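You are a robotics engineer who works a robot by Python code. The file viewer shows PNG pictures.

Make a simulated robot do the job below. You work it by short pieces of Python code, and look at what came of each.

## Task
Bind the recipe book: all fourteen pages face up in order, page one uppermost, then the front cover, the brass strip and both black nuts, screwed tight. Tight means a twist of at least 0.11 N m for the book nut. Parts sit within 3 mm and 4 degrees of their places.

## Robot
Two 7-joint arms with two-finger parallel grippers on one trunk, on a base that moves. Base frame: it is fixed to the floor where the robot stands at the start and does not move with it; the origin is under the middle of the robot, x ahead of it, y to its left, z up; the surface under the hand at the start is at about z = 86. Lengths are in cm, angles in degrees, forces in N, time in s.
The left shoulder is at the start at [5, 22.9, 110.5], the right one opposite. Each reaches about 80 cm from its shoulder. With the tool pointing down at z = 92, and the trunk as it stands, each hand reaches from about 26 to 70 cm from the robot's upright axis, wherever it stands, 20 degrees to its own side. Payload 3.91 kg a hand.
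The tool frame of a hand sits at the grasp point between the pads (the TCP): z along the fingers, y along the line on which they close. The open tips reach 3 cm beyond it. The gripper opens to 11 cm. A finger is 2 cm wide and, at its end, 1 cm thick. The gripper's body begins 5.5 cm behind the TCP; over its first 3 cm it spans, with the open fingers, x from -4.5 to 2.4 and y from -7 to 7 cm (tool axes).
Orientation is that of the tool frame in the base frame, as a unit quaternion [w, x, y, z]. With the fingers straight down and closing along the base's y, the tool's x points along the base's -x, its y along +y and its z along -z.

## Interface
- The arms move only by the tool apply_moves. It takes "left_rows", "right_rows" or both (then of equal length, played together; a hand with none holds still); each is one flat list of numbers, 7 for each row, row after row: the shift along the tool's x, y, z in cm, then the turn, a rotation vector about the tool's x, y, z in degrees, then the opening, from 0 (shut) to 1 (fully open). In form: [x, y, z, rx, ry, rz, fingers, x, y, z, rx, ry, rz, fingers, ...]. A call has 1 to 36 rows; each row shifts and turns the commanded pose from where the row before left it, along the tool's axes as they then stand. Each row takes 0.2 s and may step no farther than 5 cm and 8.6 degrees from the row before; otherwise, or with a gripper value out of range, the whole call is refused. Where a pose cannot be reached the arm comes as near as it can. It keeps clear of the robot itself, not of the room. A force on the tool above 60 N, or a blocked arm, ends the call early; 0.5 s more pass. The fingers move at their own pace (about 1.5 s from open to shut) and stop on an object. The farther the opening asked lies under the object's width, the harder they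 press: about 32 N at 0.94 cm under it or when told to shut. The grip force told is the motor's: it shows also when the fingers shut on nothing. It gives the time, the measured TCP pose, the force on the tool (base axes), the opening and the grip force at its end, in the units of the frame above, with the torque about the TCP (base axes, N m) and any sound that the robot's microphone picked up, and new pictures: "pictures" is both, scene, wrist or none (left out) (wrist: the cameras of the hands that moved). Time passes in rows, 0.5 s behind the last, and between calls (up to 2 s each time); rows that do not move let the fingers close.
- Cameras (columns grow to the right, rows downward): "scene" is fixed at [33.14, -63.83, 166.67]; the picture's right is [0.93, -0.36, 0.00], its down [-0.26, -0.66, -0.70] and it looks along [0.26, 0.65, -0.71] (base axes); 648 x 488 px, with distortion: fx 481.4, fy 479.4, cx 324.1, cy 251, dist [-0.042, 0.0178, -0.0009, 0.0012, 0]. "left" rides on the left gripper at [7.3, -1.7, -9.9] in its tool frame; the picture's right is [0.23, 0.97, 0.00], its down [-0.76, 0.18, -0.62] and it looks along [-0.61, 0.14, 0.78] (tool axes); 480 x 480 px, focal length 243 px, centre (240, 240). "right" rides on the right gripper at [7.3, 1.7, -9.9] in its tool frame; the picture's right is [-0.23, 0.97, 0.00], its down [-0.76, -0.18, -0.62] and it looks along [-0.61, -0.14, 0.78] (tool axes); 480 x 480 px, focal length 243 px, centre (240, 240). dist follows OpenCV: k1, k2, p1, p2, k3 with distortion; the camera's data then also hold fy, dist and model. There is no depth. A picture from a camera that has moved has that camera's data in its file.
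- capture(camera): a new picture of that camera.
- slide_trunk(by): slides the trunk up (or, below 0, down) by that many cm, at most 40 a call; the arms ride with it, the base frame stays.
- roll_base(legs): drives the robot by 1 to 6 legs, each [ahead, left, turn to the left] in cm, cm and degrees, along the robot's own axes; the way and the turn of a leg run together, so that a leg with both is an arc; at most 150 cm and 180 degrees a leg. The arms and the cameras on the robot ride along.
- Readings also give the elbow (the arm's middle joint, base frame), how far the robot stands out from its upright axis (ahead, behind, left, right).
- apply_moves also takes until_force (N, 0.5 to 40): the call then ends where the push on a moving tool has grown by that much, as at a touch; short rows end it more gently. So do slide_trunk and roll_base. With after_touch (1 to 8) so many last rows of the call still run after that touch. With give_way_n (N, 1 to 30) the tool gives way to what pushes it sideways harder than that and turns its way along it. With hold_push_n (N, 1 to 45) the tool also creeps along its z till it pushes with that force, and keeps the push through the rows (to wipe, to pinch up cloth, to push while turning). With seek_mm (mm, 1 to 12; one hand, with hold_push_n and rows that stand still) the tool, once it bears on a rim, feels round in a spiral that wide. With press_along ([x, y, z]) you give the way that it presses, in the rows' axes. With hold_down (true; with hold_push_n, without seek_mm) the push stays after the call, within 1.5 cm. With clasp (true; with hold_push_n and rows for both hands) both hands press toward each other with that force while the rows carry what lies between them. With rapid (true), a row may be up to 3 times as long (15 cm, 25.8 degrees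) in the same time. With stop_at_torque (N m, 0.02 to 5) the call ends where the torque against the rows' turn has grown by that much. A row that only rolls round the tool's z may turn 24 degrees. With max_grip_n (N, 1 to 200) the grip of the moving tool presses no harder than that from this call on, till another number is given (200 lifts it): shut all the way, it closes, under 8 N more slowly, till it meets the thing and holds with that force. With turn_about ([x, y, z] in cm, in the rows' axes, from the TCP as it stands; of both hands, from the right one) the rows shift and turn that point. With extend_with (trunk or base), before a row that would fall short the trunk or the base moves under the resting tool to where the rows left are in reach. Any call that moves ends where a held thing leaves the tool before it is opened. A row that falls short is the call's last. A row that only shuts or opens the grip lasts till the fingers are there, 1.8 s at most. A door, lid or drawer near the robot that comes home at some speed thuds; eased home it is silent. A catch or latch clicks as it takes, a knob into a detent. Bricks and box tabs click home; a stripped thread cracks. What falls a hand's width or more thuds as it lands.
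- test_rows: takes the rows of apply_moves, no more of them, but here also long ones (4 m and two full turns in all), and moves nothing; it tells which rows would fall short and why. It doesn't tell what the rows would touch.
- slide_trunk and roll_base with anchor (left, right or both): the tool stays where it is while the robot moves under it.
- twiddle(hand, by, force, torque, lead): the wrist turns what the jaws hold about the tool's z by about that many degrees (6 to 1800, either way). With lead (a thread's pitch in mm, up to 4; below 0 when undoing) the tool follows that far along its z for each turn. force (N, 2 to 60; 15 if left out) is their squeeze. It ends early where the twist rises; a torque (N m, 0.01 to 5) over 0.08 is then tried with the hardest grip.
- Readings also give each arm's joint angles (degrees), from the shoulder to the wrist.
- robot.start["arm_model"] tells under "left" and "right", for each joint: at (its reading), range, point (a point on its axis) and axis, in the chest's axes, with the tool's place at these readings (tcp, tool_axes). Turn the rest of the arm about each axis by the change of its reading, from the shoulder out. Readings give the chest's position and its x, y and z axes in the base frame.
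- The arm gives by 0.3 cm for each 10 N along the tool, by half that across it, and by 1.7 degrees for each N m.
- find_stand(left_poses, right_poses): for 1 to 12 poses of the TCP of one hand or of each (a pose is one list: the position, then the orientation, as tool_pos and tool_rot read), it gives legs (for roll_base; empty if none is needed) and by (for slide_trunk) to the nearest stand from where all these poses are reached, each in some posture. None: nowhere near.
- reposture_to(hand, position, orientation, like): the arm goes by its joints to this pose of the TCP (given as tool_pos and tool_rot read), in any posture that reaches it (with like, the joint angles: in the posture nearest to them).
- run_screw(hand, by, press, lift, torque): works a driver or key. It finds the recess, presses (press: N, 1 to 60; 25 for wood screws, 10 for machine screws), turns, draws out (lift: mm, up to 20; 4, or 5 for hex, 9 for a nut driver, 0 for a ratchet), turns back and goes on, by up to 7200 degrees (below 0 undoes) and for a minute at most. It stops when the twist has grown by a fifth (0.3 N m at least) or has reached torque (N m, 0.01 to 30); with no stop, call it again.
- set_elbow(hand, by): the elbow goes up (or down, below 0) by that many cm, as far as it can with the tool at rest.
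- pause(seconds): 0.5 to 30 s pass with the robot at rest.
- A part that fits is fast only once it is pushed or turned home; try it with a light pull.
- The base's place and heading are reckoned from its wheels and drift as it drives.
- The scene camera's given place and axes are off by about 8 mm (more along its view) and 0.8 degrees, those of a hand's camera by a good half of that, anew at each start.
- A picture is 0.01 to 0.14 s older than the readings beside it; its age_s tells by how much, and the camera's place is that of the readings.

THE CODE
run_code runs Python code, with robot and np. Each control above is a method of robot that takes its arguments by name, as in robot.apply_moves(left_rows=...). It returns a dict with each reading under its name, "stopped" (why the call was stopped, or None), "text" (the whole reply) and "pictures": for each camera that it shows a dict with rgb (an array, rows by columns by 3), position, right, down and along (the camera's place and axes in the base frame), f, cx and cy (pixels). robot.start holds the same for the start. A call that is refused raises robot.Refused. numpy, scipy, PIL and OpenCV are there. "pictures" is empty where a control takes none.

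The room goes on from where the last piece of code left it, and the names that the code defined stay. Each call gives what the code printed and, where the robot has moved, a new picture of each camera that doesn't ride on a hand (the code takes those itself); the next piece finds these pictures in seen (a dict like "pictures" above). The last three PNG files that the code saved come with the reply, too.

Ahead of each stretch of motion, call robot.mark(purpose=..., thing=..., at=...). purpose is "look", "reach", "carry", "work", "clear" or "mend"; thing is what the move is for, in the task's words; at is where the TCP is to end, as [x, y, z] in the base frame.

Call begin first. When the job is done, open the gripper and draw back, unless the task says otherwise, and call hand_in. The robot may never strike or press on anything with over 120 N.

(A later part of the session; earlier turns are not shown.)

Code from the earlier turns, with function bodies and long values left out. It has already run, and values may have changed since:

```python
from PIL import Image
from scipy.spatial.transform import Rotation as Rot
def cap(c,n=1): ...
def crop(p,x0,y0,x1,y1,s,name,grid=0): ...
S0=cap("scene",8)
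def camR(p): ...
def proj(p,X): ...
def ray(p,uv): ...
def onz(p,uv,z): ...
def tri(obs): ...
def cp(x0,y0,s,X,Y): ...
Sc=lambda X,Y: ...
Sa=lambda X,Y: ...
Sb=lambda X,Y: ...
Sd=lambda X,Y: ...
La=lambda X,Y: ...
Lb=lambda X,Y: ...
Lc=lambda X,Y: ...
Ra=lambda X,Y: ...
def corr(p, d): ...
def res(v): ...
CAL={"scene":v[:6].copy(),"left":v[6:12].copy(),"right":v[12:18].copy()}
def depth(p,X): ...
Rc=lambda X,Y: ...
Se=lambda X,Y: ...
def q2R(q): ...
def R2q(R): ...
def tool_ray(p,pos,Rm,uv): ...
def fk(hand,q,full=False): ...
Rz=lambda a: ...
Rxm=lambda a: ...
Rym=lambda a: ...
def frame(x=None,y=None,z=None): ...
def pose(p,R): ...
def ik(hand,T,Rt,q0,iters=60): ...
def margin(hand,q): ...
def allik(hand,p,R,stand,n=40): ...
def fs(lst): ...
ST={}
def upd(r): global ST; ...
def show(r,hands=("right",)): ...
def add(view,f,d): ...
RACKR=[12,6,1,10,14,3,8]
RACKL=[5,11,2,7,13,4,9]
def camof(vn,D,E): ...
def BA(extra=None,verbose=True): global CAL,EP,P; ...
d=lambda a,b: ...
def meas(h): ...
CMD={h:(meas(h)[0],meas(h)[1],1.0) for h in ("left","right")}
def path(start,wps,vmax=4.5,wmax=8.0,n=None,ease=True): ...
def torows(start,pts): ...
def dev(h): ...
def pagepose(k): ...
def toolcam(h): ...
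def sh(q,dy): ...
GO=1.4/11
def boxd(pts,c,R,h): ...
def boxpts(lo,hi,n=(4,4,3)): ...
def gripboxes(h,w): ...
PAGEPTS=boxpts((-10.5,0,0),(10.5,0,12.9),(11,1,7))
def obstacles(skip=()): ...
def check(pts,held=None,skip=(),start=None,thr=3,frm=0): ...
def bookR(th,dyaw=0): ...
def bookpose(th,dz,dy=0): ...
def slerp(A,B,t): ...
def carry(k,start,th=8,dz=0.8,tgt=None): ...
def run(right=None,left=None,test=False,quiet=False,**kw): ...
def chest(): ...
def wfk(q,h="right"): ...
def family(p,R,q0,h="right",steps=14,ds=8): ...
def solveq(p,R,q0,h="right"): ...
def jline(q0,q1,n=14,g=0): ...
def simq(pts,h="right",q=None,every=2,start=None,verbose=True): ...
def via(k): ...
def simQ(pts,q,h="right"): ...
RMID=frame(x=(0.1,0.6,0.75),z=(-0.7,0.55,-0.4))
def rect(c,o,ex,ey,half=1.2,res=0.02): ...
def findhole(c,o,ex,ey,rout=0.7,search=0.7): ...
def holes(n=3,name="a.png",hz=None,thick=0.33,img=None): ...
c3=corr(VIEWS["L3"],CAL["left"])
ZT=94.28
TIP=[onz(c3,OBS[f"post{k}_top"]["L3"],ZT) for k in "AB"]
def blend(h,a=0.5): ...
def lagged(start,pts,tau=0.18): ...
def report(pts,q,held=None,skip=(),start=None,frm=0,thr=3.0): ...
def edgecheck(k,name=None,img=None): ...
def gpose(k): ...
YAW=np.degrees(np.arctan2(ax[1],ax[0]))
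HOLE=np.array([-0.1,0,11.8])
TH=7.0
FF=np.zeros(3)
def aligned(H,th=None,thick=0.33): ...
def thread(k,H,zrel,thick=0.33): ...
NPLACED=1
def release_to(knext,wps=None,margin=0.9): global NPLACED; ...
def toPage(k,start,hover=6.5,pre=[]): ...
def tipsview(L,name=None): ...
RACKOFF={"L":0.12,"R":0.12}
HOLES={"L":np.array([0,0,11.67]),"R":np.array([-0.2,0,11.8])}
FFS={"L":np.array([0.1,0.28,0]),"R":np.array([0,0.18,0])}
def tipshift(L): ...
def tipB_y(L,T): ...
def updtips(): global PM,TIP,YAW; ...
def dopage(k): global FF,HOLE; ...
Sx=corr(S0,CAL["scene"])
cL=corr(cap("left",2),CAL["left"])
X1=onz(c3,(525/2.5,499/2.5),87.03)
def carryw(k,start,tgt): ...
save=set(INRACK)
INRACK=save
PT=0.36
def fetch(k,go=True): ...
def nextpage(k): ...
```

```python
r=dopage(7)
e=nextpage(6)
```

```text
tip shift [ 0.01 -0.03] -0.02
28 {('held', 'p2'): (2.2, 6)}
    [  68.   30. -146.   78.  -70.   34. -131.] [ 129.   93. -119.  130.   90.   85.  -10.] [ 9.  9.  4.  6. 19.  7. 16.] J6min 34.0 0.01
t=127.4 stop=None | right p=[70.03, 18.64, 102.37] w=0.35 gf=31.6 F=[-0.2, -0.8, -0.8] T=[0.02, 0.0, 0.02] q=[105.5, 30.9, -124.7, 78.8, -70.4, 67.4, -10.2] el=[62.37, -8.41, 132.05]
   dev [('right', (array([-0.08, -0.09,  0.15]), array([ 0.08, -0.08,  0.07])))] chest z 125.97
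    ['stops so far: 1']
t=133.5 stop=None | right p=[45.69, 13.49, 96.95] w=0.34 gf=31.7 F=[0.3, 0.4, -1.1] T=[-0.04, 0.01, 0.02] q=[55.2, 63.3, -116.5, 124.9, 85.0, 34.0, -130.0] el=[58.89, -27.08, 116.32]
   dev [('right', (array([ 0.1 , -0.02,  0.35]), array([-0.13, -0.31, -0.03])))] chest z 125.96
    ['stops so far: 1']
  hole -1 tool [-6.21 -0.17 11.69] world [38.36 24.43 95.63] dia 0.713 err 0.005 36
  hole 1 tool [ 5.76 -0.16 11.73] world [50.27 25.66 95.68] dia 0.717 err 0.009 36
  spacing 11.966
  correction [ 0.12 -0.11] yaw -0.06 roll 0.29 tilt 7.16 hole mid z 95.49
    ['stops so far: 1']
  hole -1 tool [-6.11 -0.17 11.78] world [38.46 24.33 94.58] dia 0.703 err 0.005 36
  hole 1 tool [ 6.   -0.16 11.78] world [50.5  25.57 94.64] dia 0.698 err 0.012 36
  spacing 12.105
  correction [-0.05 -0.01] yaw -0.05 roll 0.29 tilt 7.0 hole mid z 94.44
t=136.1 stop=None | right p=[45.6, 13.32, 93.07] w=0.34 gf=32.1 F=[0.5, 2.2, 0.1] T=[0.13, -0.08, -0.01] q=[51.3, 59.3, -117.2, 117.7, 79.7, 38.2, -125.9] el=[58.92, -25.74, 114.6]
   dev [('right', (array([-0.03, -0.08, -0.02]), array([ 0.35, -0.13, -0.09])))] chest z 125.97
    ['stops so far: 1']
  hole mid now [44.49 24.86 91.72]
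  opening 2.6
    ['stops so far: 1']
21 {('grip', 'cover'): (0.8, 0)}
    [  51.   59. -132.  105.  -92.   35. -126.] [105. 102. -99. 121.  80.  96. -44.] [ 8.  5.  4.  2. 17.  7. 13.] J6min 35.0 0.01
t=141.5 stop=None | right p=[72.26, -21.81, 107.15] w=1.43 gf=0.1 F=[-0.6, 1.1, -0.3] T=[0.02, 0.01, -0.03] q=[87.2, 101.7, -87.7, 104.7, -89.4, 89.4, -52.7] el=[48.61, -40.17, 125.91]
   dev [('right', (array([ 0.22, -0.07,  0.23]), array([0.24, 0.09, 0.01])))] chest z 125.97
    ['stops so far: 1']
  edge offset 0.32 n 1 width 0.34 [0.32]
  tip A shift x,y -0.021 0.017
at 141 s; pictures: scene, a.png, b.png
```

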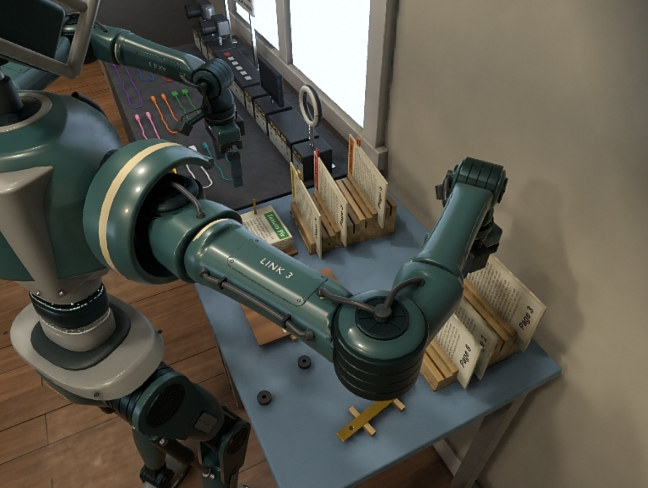

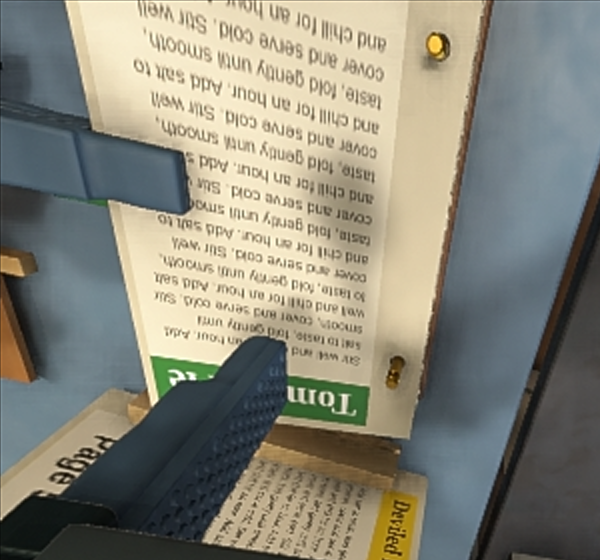

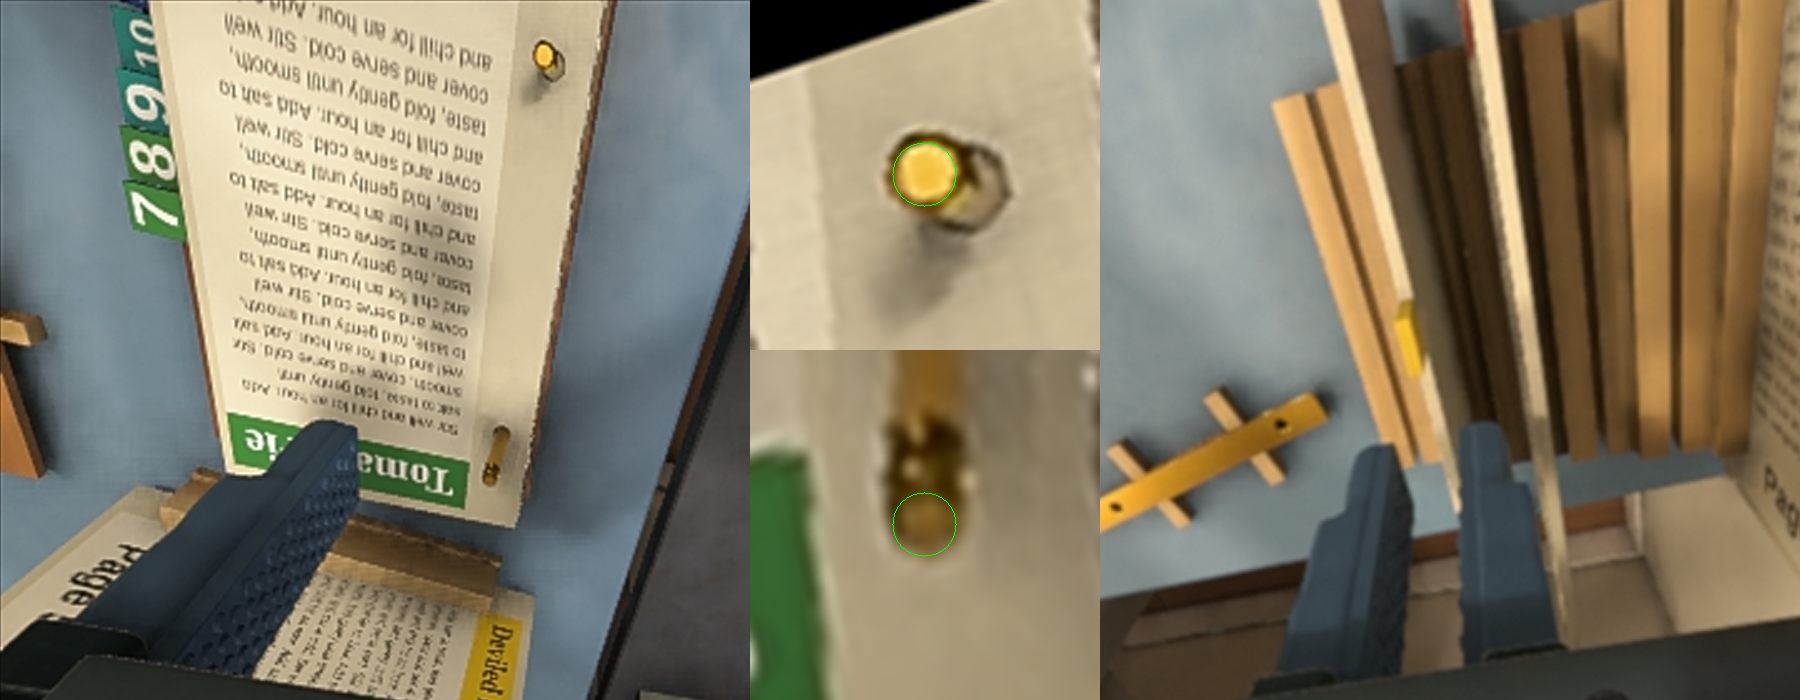

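```python
def thread(k,H,zrel,thick=0.33,uf=6):
    p1,R1,hz,err=aligned(H,thick=thick)
    if err>0.12:
        dz=min(-0.1,ZT+0.45+thick/2-hz)
        r=run([((CMD["right"][0]+3*p1)/4+[0,0,dz*0.4],slerp(CMD["right"][1],R1,.75),0),(p1+[0,0,dz],R1,0)],quiet=True)
        H,c=holes(name=None,thick=thick); p1,R1,hz,err=aligned(H,thick=thick)
        if err>0.25: print("still off"); return None
    n=max(3,int(np.ceil((hz-zrel)/0.5)))
    pts=[(p1+[0,0,-0.08],R1,0)]+[(p1+[-0.04,0,z],R1,0) for z in np.linspace(-0.08,zrel-hz,n+1)[1:]]
    r=run(pts,until_force=uf)
    if r["stopped"]: CMD["right"]=(np.array([p1[0],p1[1],meas("right")[0][2]]),R1,0.0)
    p,R=meas("right"); print("  hole mid now",p+R@HOLE)
    return r
r=dopage(6)
e=nextpage(5)
```

```text
tip shift [-0.02  0.01] 0.014
26 {}
    [  49.   64. -115.  101.  -92.   31. -128.] [ 91. 101. -83. 130.  82.  96. -41.] [ 5.  7.  5.  3. 18.  7. 15.] J6min 31.0 0.01
t=143.4 stop=None | right p=[72.05, -21.95, 100.39] w=0.32 gf=31.8 F=[-0.3, -0.8, -0.4] T=[0.01, 0.04, -0.03] q=[81.1, 100.4, -94.5, 104.0, -91.9, 76.6, -51.9] el=[48.77, -40.18, 126.43]
   dev [('right', (array([ 0.01, -0.21, -0.03]), array([-0.07, -0.25,  0.01])))] chest z 125.97
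    ['stops so far: 1']
t=149.0 stop=None | right p=[45.69, 13.28, 96.26] w=0.32 gf=32.4 F=[-0.5, 0.5, -1.1] T=[-0.04, -0.02, 0.0] q=[48.0, 64.5, -108.9, 124.1, 81.7, 31.0, -128.3] el=[57.84, -28.15, 115.01]
   dev [('right', (array([-0.03, -0.1 , -0.35]), array([-0.3 , -0.15, -0.04])))] chest z 125.99
    ['stops so far: 1']
  hole -1 tool [-5.86 -0.17 11.65] world [38.71 24.22 94.93] dia 0.718 err 0.005 36
  hole 1 tool [ 6.18 -0.17 11.65] world [50.7  25.41 94.96] dia 0.731 err 0.008 36
  spacing 12.048
  correction [-0.29  0.14] yaw 0.16 roll 0.12 tilt 7.31 hole mid z 94.78
    ['stops so far: 1']
  hole -1 tool [-5.66 -0.17 11.63] world [38.48 24.43 95.1 ] dia 0.698 err 0.005 36
  hole 1 tool [ 6.3  -0.17 11.6 ] world [50.38 25.62 95.13] dia 0.698 err 0.012 36
  spacing 11.956
  correction [-0.02 -0.07] yaw 0.13 roll 0.12 tilt 7.23 hole mid z 94.95
t=151.5 stop=stopped in row 6 (right hand): the force on the tool changed by as much as was asked; the commanded pose now lies on the row's line, as far along as the tool got | right p=[45.33, 13.37, 94.84] w=0.32 gf=32.0 F=[1.9, -0.7, 1.9] T=[0.2, 0.09, -0.01] q=[46.1, 62.4, -108.9, 121.2, 79.0, 33.1, -126.7] el=[57.81, -27.78, 114.54]
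   dev [('right', (array([0., 0., 0.]), array([0., 0., 0.])))] chest z 125.99
    ['stops so far: 1', "stopped in row 6 (right hand): the force on the tool changed by as much as was asked; the commanded pose now lies on the row's line, as far along as the tool got"]
  hole mid now [44.04 24.97 93.51]
Traceback (most recent call last):
  File "code53", line 15, in <module>
    r=dopage(6)
  File "code46", line 23, in dopage
    assert r is not None and not r["stopped"] and not r["short"] and r["right_gripper_width"]<0.42 and np.abs(r["right_ft_torque"]).max()<0.25 and np.abs(r["right_wrist_force"]).max()<5
           ^^^^^^^^^^^^^^^^^^^^^^^^^^^^^^^^^^^^^^^^^^^^^^^^^^^^^^^^^^^^^^^^^^^^^^^^^^^^^^^^^^^^^^^^^^^^^^^^^^^^^^^^^^^^^^^^^^^^^^^^^^^^^^^^^^^^^^^^^^^^^^^^^^^^^^^^^^^^^^^^^^^^^^^^^^^^^^
AssertionError
at 151 s; pictures: scene, a.png
```

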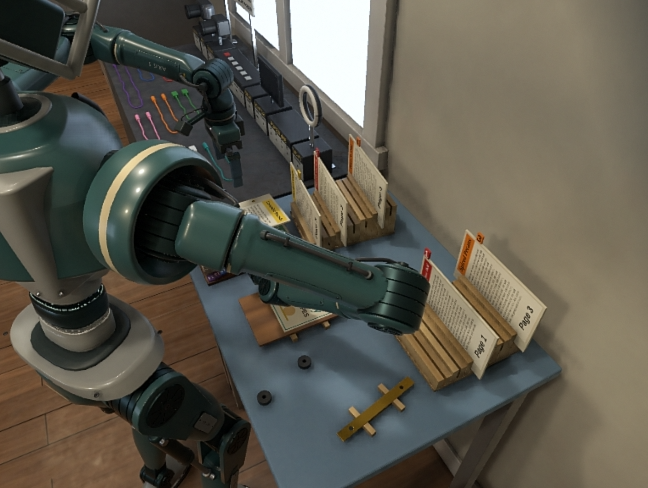

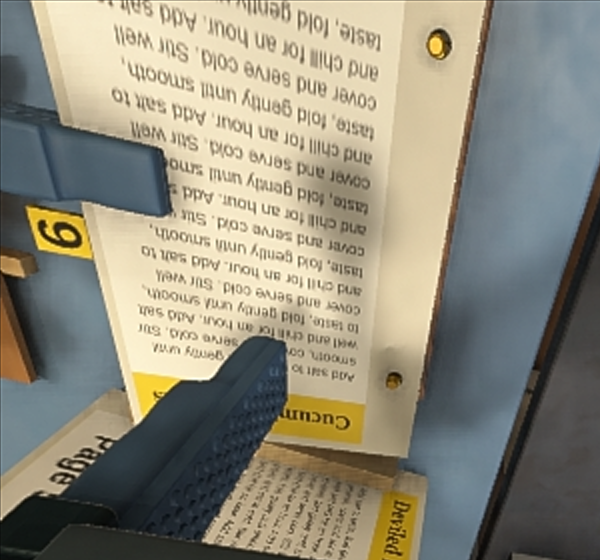

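```python
L=cap("left",3); tipsview(L,"a.png"); H,c=holes(img=L,name="b.png"); print(TIP)
```

```text
tip A shift x,y 0.029 0.016
  hole -1 tool [-5.8  -0.16 11.72] world [38.38 24.38 93.66] dia 0.764 err 0.012 36
  hole 1 tool [ 6.34 -0.16 11.68] world [50.46 25.58 93.7 ] dia 0.793 err 0.039 36
  spacing 12.139
[array([38.42, 24.32, 94.28]), array([50.4 , 25.54, 94.28])]
at 151 s; pictures: a.png, b.png
```

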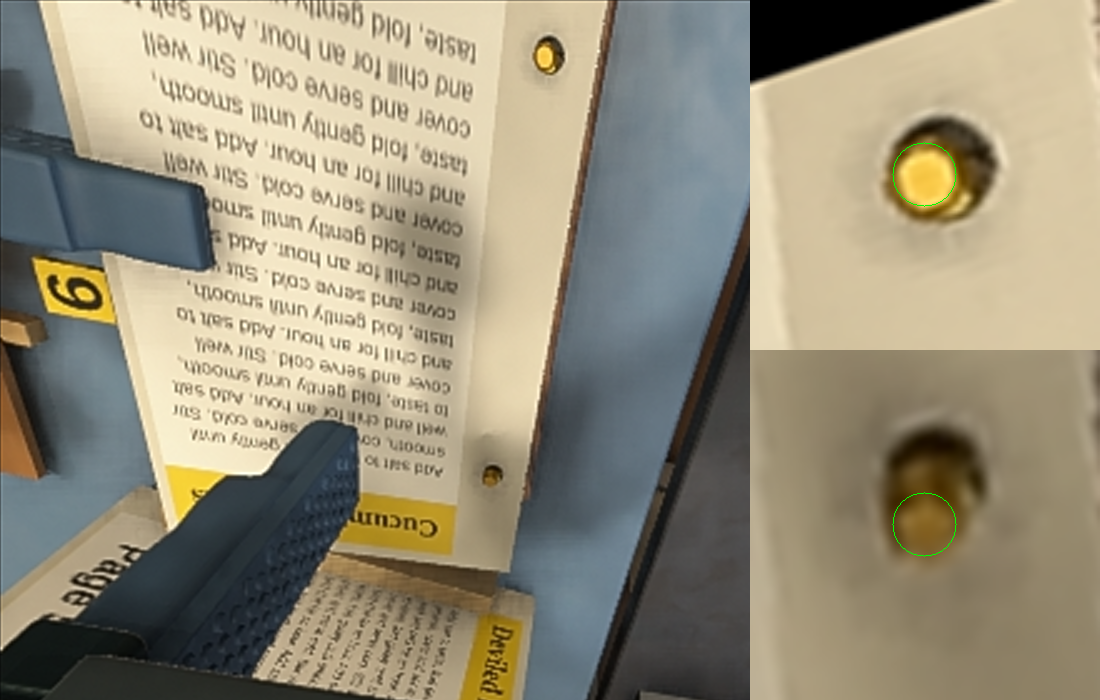

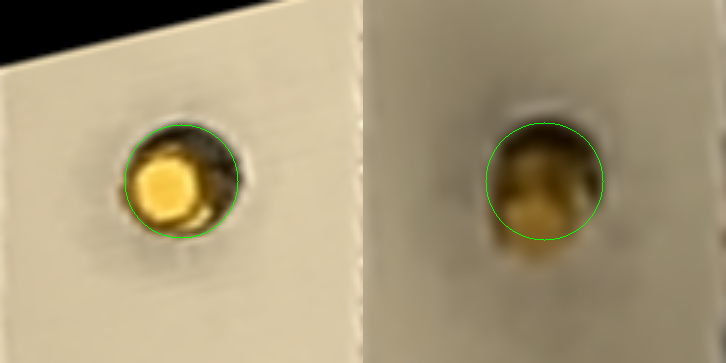

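```python
p,R,_=CMD["right"]; p2=p+[0.10,-0.05,0]
pts=[(p2+[0,0,0.03],R,0),(p2+[0,0,0.0],R,0)]+[(p2+[0,0,z],R,0) for z in (-0.3,-0.75,-1.25,-1.7)]
r=run(pts,until_force=6)
p,R=meas("right"); print(p+R@np.array([0.25,0,11.65])); tipsview(cap("left",2),"a.png");
```

```text
t=153.1 stop=None | right p=[45.44, 13.48, 93.25] w=0.32 gf=31.8 F=[0.2, -0.1, -0.2] T=[0.0, 0.01, -0.08] q=[45.4, 60.9, -109.4, 118.2, 76.7, 33.6, -124.7] el=[58.14, -26.79, 113.79]
   dev [('right', (array([-0.13,  0.07,  0.11]), array([-0.05, -0.26,  0.34])))] chest z 125.99
    ['stops so far: 1']
[44.42 25.   91.82]
  tip A shift x,y 0.009 -0.01
at 153 s; pictures: scene, a.png
```

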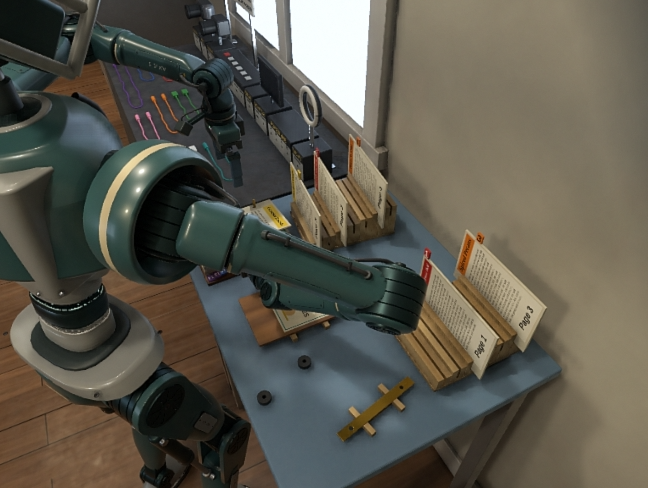

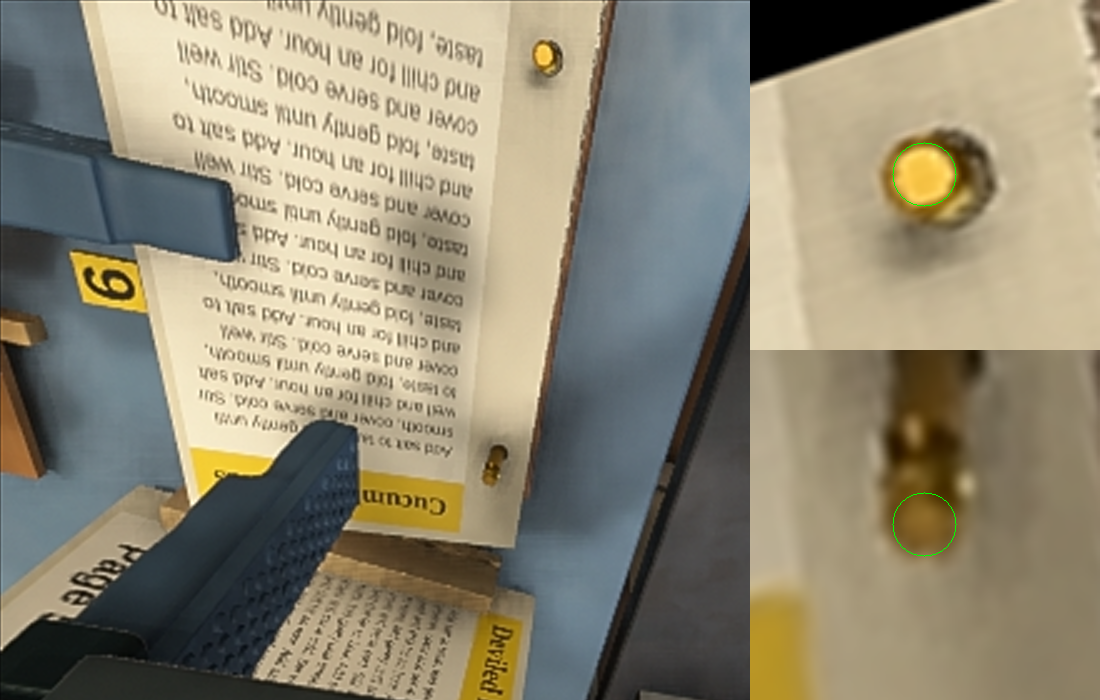

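```python
def thread(k,H,zrel,thick=0.33,uf=6):
    p1,R1,hz,err=aligned(H,thick=thick)
    if err>0.12:
        dz=min(-0.15,ZT+0.45+thick/2-hz)
        r=run([((CMD["right"][0]+3*p1)/4+[0,0,dz*0.4],slerp(CMD["right"][1],R1,.75),0),(p1+[0,0,dz],R1,0)],quiet=True)
        H,c=holes(name=None,thick=thick); p1,R1,hz,err=aligned(H,thick=thick)
        if err>0.25: print("still off"); return None
    n=max(3,int(np.ceil((hz-zrel)/0.5)))
    pts=[(p1+[0,0,-0.08],R1,0)]+[(p1+[0,0,z],R1,0) for z in np.linspace(-0.08,zrel-hz,n+1)[1:]]
    r=run(pts,until_force=uf)
    if r["stopped"]: CMD["right"]=(np.array([p1[0],p1[1],meas("right")[0][2]]),R1,0.0)
    p,R=meas("right"); print("  hole mid now",p+R@HOLE)
    return r
FFS["R"]=np.array([0,0.05,0]); FFS["L"]=np.array([0.02,0.08,0])
e=nextpage(5)
```

```text
opening 2.2
    ['stops so far: 1']
21 {('grip', 'cover'): (0.8, 0)}
    [  45.   31. -124.   97.  -71.   32. -125.] [ 115.   85. -109.  122.   77.   67.    6.] [ 8.  8.  2.  5. 15.  4. 12.] J6min 32.0 0.01
t=158.3 stop=None | right p=[60.79, 18.82, 105.95] w=1.47 gf=0.0 F=[0.4, 0.6, 0.0] T=[0.02, 0.0, 0.0] q=[111.7, 31.8, -121.1, 97.6, -73.5, 69.6, 7.9] el=[61.63, -9.15, 135.1]
   dev [('right', (array([-0.32, -0.17, -0.07]), array([-0.17, -0.32, -0.17])))] chest z 126.0
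    ['stops so far: 1']
  edge offset 0.25 n 12 width 0.4 [0.22 0.21 0.01 0.03 0.24 0.25 0.25 0.25 0.25 0.25 0.25 0.25]
  tip A shift x,y 0.023 -0.019
at 158 s; pictures: scene, b.png
```

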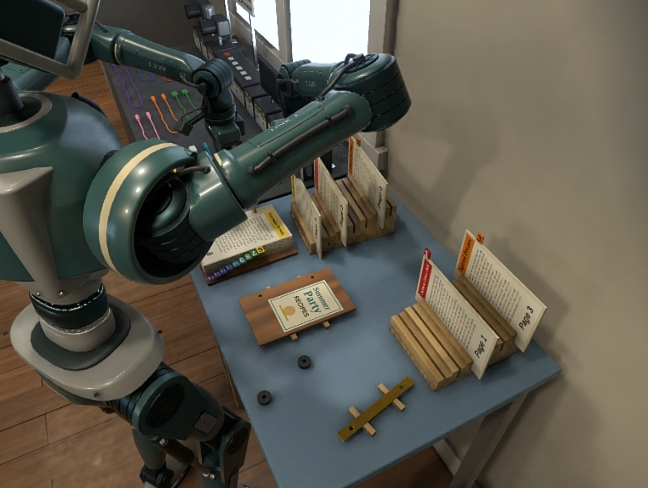

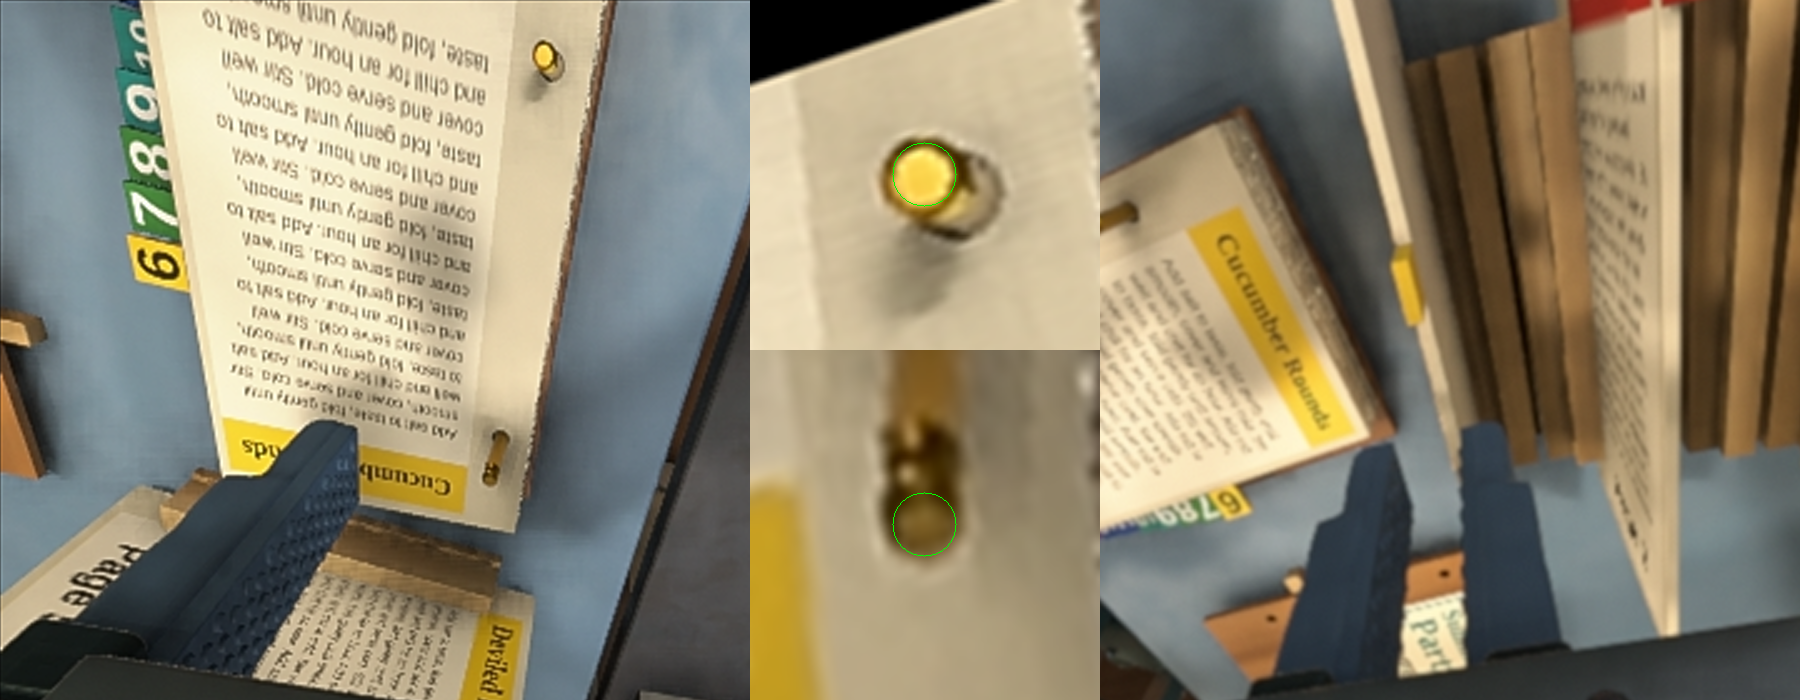

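```python
def dopage(k):
    global HOLE,FF
    side="L" if k in RACKL else "R"
    updtips()
    HOLE=HOLES[side]; FF=FFS[side]
    r=fetch(k); assert not r["stopped"] and not r["short"]
    L=cap("left",3); H,c=holes(img=L,name=None)
    assert abs(np.linalg.norm(H[1]-H[0])-12.03)<0.18
    r=thread(k,H,float(np.clip(86.7+PT*NPLACED+1.9,91.7,92.9)))
    crop(cap("left",2),0,0,300,280,2,"a.png")
    assert r is not None and not r["stopped"] and not r["short"] and r["right_gripper_width"]<0.42 and np.abs(r["right_ft_torque"]).max()<0.25 and np.abs(r["right_wrist_force"]).max()<5
    return r
def release_to(knext,wps=None,margin=0.75,markto=None):
    global NPLACED
    p,R,_=CMD["right"]; pm,Rm=meas("right"); stack=86.7+PT*NPLACED
    w=float(np.clip(2*(pm[2]+3*Rm[2,2]-1.3-stack-margin),1.25,7.5)); print("  opening",round(w,2))
    s=(p,R,w/11)
    robot.mark(purpose="clear",thing=f"page {14-NPLACED}" if NPLACED<14 else "front cover",at=[float(a) for a in p-R[:,2]*5.8])
    r=run([s],quiet=True)
    pre=[(p-R[:,2]*6.3,R,w/11,0.5,0.5)]
    pts=path(s,toPage(knext,s,pre=pre) if wps is None else pre+wps)
    report(pts,ST["right_joint angles"],thr=1.4)
    if wps is None: robot.mark(purpose="reach",thing=f"page {knext}",at=[float(a) for a in gpose(knext)[0]])
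    elif markto: robot.mark(**markto)
    r=run(pts); NPLACED+=1
    return r
r=dopage(5)
e=nextpage(4)
```

```text
tip shift [ 0.02 -0.02] -0.012
27 {}
    [  69.   30. -147.   96.  -79.   34. -130.] [ 123.   93. -120.  130.   89.   76.    9.] [ 8. 10.  4.  7. 19.  7. 16.] J6min 34.0 0.01
t=160.0 stop=None | right p=[61.18, 18.9, 99.49] w=0.33 gf=31.8 F=[-0.1, -0.4, 0.6] T=[0.02, 0.07, -0.02] q=[104.2, 30.6, -123.5, 95.3, -78.7, 63.4, 8.1] el=[62.55, -8.11, 131.67]
   dev [('right', (array([ 0.07, -0.09, -0.03]), array([-0.08,  0.24,  0.23])))] chest z 126.0
    ['stops so far: 1']
t=165.9 stop=None | right p=[45.44, 13.44, 96.65] w=0.3 gf=31.7 F=[0.4, -0.3, -0.5] T=[-0.06, -0.03, -0.03] q=[53.8, 63.9, -114.6, 125.2, 84.7, 32.5, -129.8] el=[58.56, -27.3, 116.13]
   dev [('right', (array([-0.17, -0.03,  0.05]), array([-0.39, -0.06,  0.21])))] chest z 125.87
    ['stops so far: 1']
  hole -1 tool [-5.94 -0.17 11.63] world [38.34 24.32 95.31] dia 0.723 err 0.006 36
  hole 1 tool [ 6.13 -0.17 11.63] world [50.34 25.57 95.32] dia 0.691 err 0.019 36
  spacing 12.068
  correction [ 0.1 -0. ] yaw -0.09 roll 0.02 tilt 7.39 hole mid z 95.15
t=168.0 stop=None | right p=[45.65, 13.54, 93.36] w=0.3 gf=32.3 F=[-0.6, 1.5, -0.4] T=[0.09, 0.01, 0.0] q=[50.6, 60.1, -115.3, 118.5, 79.5, 36.4, -125.6] el=[58.64, -26.05, 114.3]
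   dev [('right', (array([-0.04,  0.07,  0.07]), array([0.02, 0.04, 0.37])))] chest z 125.87
    ['stops so far: 1']
  hole mid now [44.44 25.06 91.94]
  opening 2.01
    ['stops so far: 1']
21 {('grip', 'cover'): (1.0, 0)}
    [  50.   26. -133.   62.  -56.   32. -125.] [ 119.   85. -115.  122.   79.   75.  -25.] [ 9.  8.  3.  9. 15.  4. 12.] J6min 32.0 0.01
t=173.1 stop=None | right p=[76.1, 18.65, 110.65] w=1.38 gf=0.0 F=[0.0, 0.8, 0.0] T=[0.0, 0.02, 0.0] q=[109.3, 28.5, -121.4, 61.5, -64.3, 80.1, -24.1] el=[61.84, -7.49, 134.15]
   dev [('right', (array([-0.01,  0.1 ,  0.13]), array([-0.08,  0.08,  0.07])))] chest z 125.75
    ['stops so far: 1']
  edge offset 0.06 n 8 width 0.4 [-0.    0.2   0.2   0.13 -1.11 -1.1  -1.11  0.24]
  tip A shift x,y -0.02 -0.024
at 173 s; pictures: scene, a.png, b.png
```

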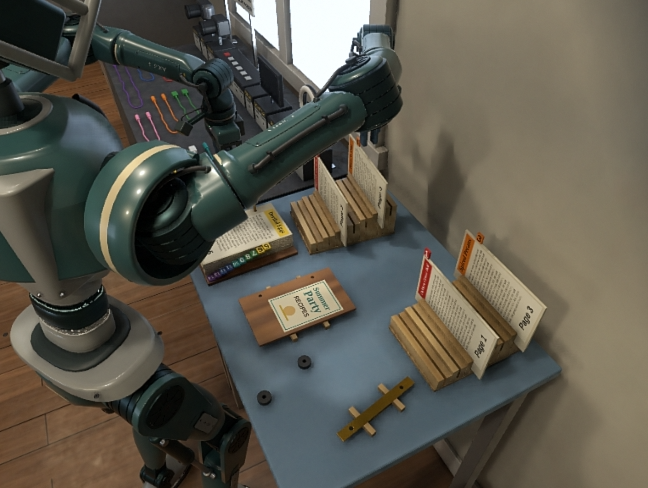

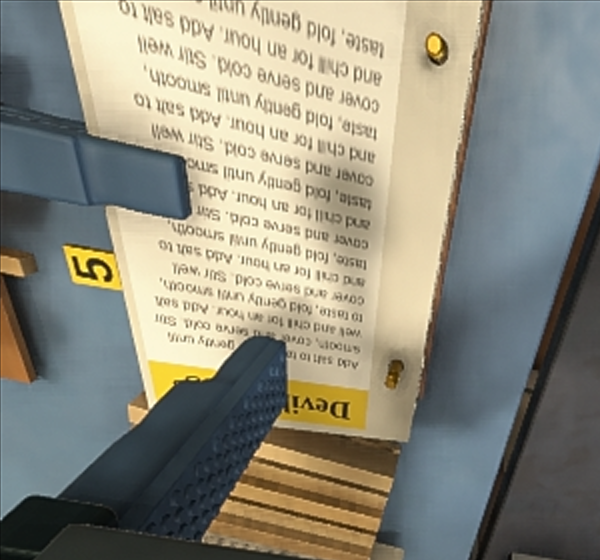

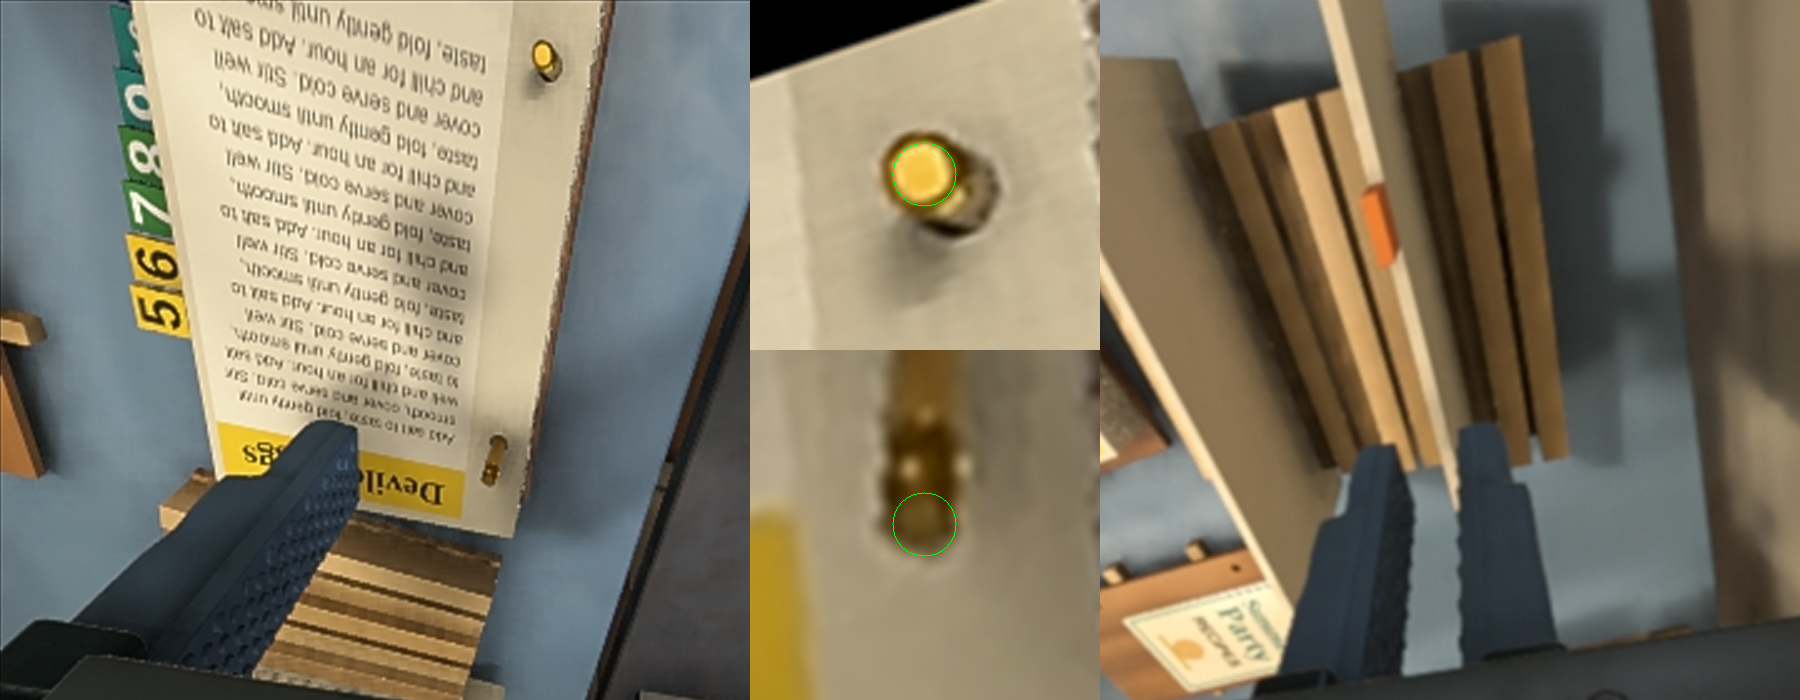

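```python
r=dopage(4)
e=nextpage(3)
```

```text
tip shift [-0.02 -0.03] -0.026
28 {}
    [  68.   29. -144.   63.  -66.   33. -130.] [ 124.   93. -116.  131.   89.   88.  -23.] [ 8.  8.  4.  6. 19.  7. 16.] J6min 33.0 0.01
t=174.7 stop=None | right p=[76.07, 18.52, 104.04] w=0.34 gf=31.5 F=[0.0, -0.6, -0.4] T=[-0.04, -0.01, -0.03] q=[103.5, 28.4, -123.7, 62.6, -65.9, 72.4, -23.3] el=[62.55, -6.62, 131.42]
   dev [('right', (array([-0.04, -0.03,  0.02]), array([0.08, 0.08, 0.07])))] chest z 125.96
    ['stops so far: 1']
t=180.7 stop=None | right p=[45.54, 13.31, 96.85] w=0.34 gf=31.5 F=[-0.7, 2.2, -0.1] T=[-0.09, -0.02, 0.01] q=[53.3, 64.1, -114.1, 125.1, 83.6, 32.7, -128.9] el=[58.78, -27.64, 116.24]
   dev [('right', (array([-0.05, -0.14,  0.25]), array([ 0.18, -0.02,  0.36])))] chest z 125.86
    ['stops so far: 1']
  hole -1 tool [-6.56 -0.16 11.79] world [37.78 24.27 95.61] dia 0.747 err 0.024 31
  hole 1 tool [ 5.46 -0.16 12.18] world [49.69 25.93 95.57] dia 0.702 err 0.013 36
  spacing 12.025
  correction [ 0.68 -0.19] yaw -2.12 roll 0.04 tilt 6.82 hole mid z 95.43
    ['stops so far: 1']
  hole -1 tool [-6.61 -0.16 11.73] world [38.47 24.23 94.74] dia 0.723 err 0.008 36
  hole 1 tool [ 5.51 -0.17 12.14] world [50.54 25.45 94.69] dia 0.719 err 0.007 36
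  spacing 12.131
  correction [-0.09  0.07] yaw 0.09 roll 0.01 tilt 6.98 hole mid z 94.55
t=183.0 stop=None | right p=[45.82, 13.27, 93.65] w=0.34 gf=31.8 F=[-0.3, -1.2, -0.6] T=[0.02, 0.0, -0.05] q=[49.2, 60.8, -114.1, 119.8, 82.5, 37.0, -128.9] el=[58.43, -26.52, 114.22]
   dev [('right', (array([ 0.04, -0.  , -0.07]), array([ 0.02, -0.01,  0.13])))] chest z 125.86
    ['stops so far: 1']
  hole mid now [45.05 24.83 92.23]
  opening 1.87
    ['stops so far: 1']
22 {}
    [  49.   61. -126.   71.  -90.   34. -129.] [103.  95. -95. 123.  83. 101. -47.] [ 7.  5.  4.  7. 17.  7. 13.] J6min 34.0 0.01
t=188.4 stop=None | right p=[84.1, -20.96, 110.59] w=1.46 gf=0.0 F=[-0.6, 0.2, 0.0] T=[0.04, 0.02, -0.03] q=[94.4, 81.1, -88.7, 70.5, -91.1, 95.7, -66.3] el=[56.83, -32.85, 126.9]
   dev [('right', (array([ 0.08, -0.09,  0.05]), array([-0.01,  0.16,  0.01])))] chest z 126.24
    ['stops so far: 1']
  edge offset 0.19 n 9 width 0.4 [0.19 0.19 0.19 0.19 0.2  0.21 0.2  0.19 0.2 ]
  tip A shift x,y -0.007 0.025
at 188 s; pictures: scene, a.png, b.png
```

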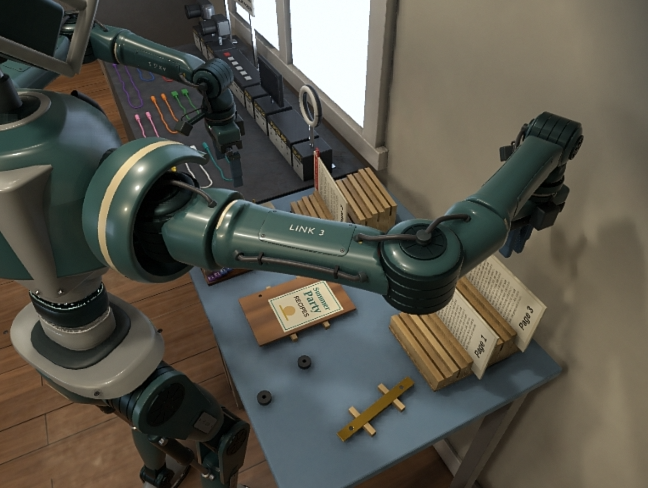

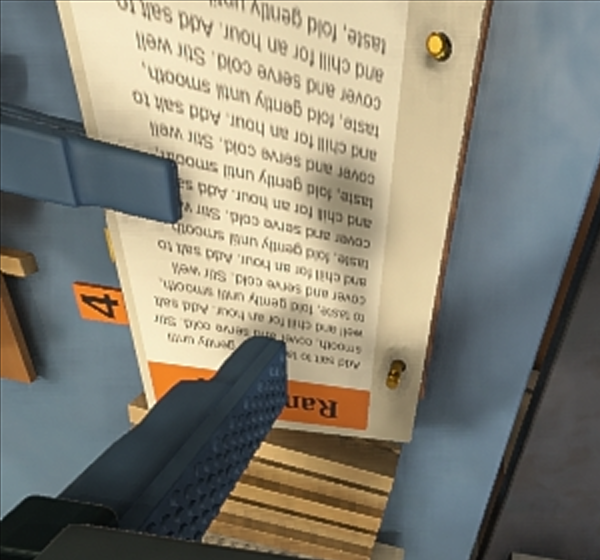

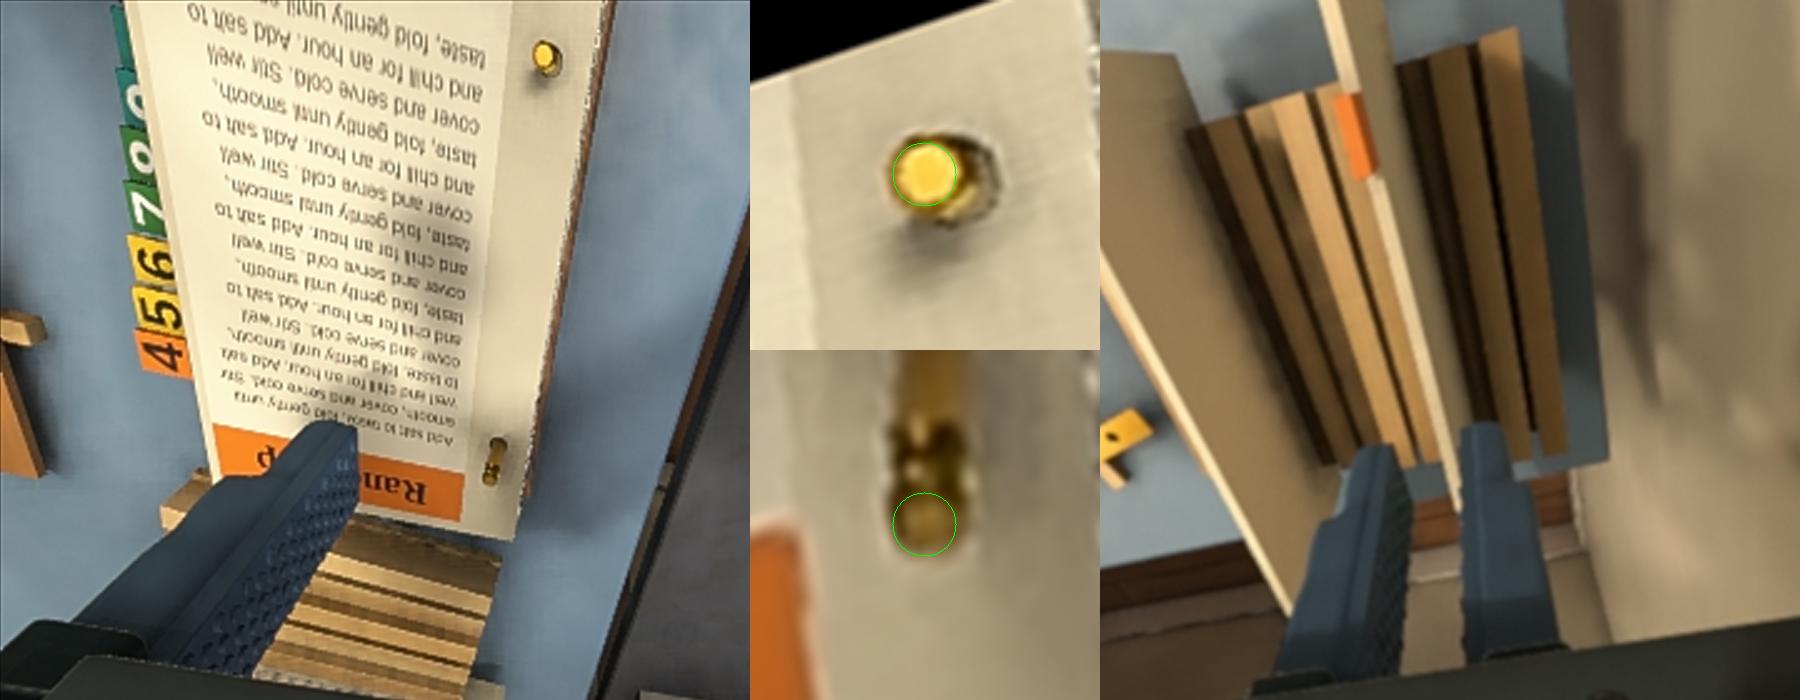

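```python
r=dopage(3)
e=nextpage(2)
```

```text
tip shift [-0.01  0.03] 0.036
29 {}
    [  43.   65. -109.   70.  -93.   29. -128.] [102.  93. -77. 130.  80. 107. -44.] [ 5.  7.  4.  4. 18.  7. 15.] J6min 29.0 0.01
t=190.1 stop=None | right p=[84.01, -20.8, 104.11] w=0.3 gf=31.8 F=[-0.9, 0.5, -0.2] T=[-0.01, 0.01, -0.04] q=[86.2, 81.2, -91.6, 70.7, -88.7, 84.9, -66.2] el=[56.32, -33.12, 125.76]
   dev [('right', (array([-0.01,  0.07,  0.07]), array([-0.01,  0.16,  0.01])))] chest z 126.24
    ['stops so far: 1']
t=196.2 stop=None | right p=[45.45, 13.33, 96.54] w=0.34 gf=31.7 F=[0.3, 0.5, -1.3] T=[-0.03, 0.0, 0.01] q=[47.9, 64.5, -108.5, 124.5, 82.3, 30.5, -128.7] el=[58.15, -28.3, 115.53]
   dev [('right', (array([-0.22, -0.05, -0.07]), array([-0.23,  0.02,  0.12])))] chest z 126.09
    ['stops so far: 1']
  hole -1 tool [-5.91 -0.16 11.63] world [38.39 24.23 95.24] dia 0.721 err 0.007 36
  hole 1 tool [ 6.2  -0.17 11.64] world [50.44 25.47 95.23] dia 0.719 err 0.008 36
  spacing 12.115
  correction [-0.    0.09] yaw -0.02 roll -0.04 tilt 7.23 hole mid z 95.08
t=198.0 stop=None | right p=[45.59, 13.39, 94.08] w=0.34 gf=32.1 F=[0.5, -0.7, 0.2] T=[-0.02, 0.05, -0.01] q=[46.1, 61.7, -109.2, 119.6, 78.4, 32.9, -125.5] el=[57.91, -27.51, 114.14]
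   dev [('right', (array([-0.07, -0.08, -0.02]), array([-0.23,  0.02,  0.14])))] chest z 126.09
    ['stops so far: 1']
  hole mid now [44.3  24.98 92.6 ]
  opening 1.99
    ['stops so far: 1']
21 {}
    [  46.   32. -123.   86.  -69.   31. -125.] [ 114.   85. -109.  123.   78.   72.   -5.] [ 8.  8.  2.  6. 15.  4. 12.] J6min 31.0 0.01
t=203.4 stop=None | right p=[66.84, 18.92, 107.72] w=1.45 gf=0.1 F=[-1.0, 0.3, -0.3] T=[0.02, -0.01, 0.0] q=[112.5, 31.9, -122.9, 85.8, -68.3, 72.1, -5.2] el=[61.9, -9.38, 135.25]
   dev [('right', (array([-0.27,  0.1 , -0.1 ]), array([-0.08,  0.08,  0.23])))] chest z 125.88
    ['stops so far: 1']
  edge offset 0.28 n 12 width 0.38 [0.27 0.26 0.28 0.27 0.28 0.27 0.28 0.28 0.29 0.28 0.3  0.3 ]
  tip A shift x,y 0.019 -0.022
at 203 s; pictures: scene, a.png, b.png
```

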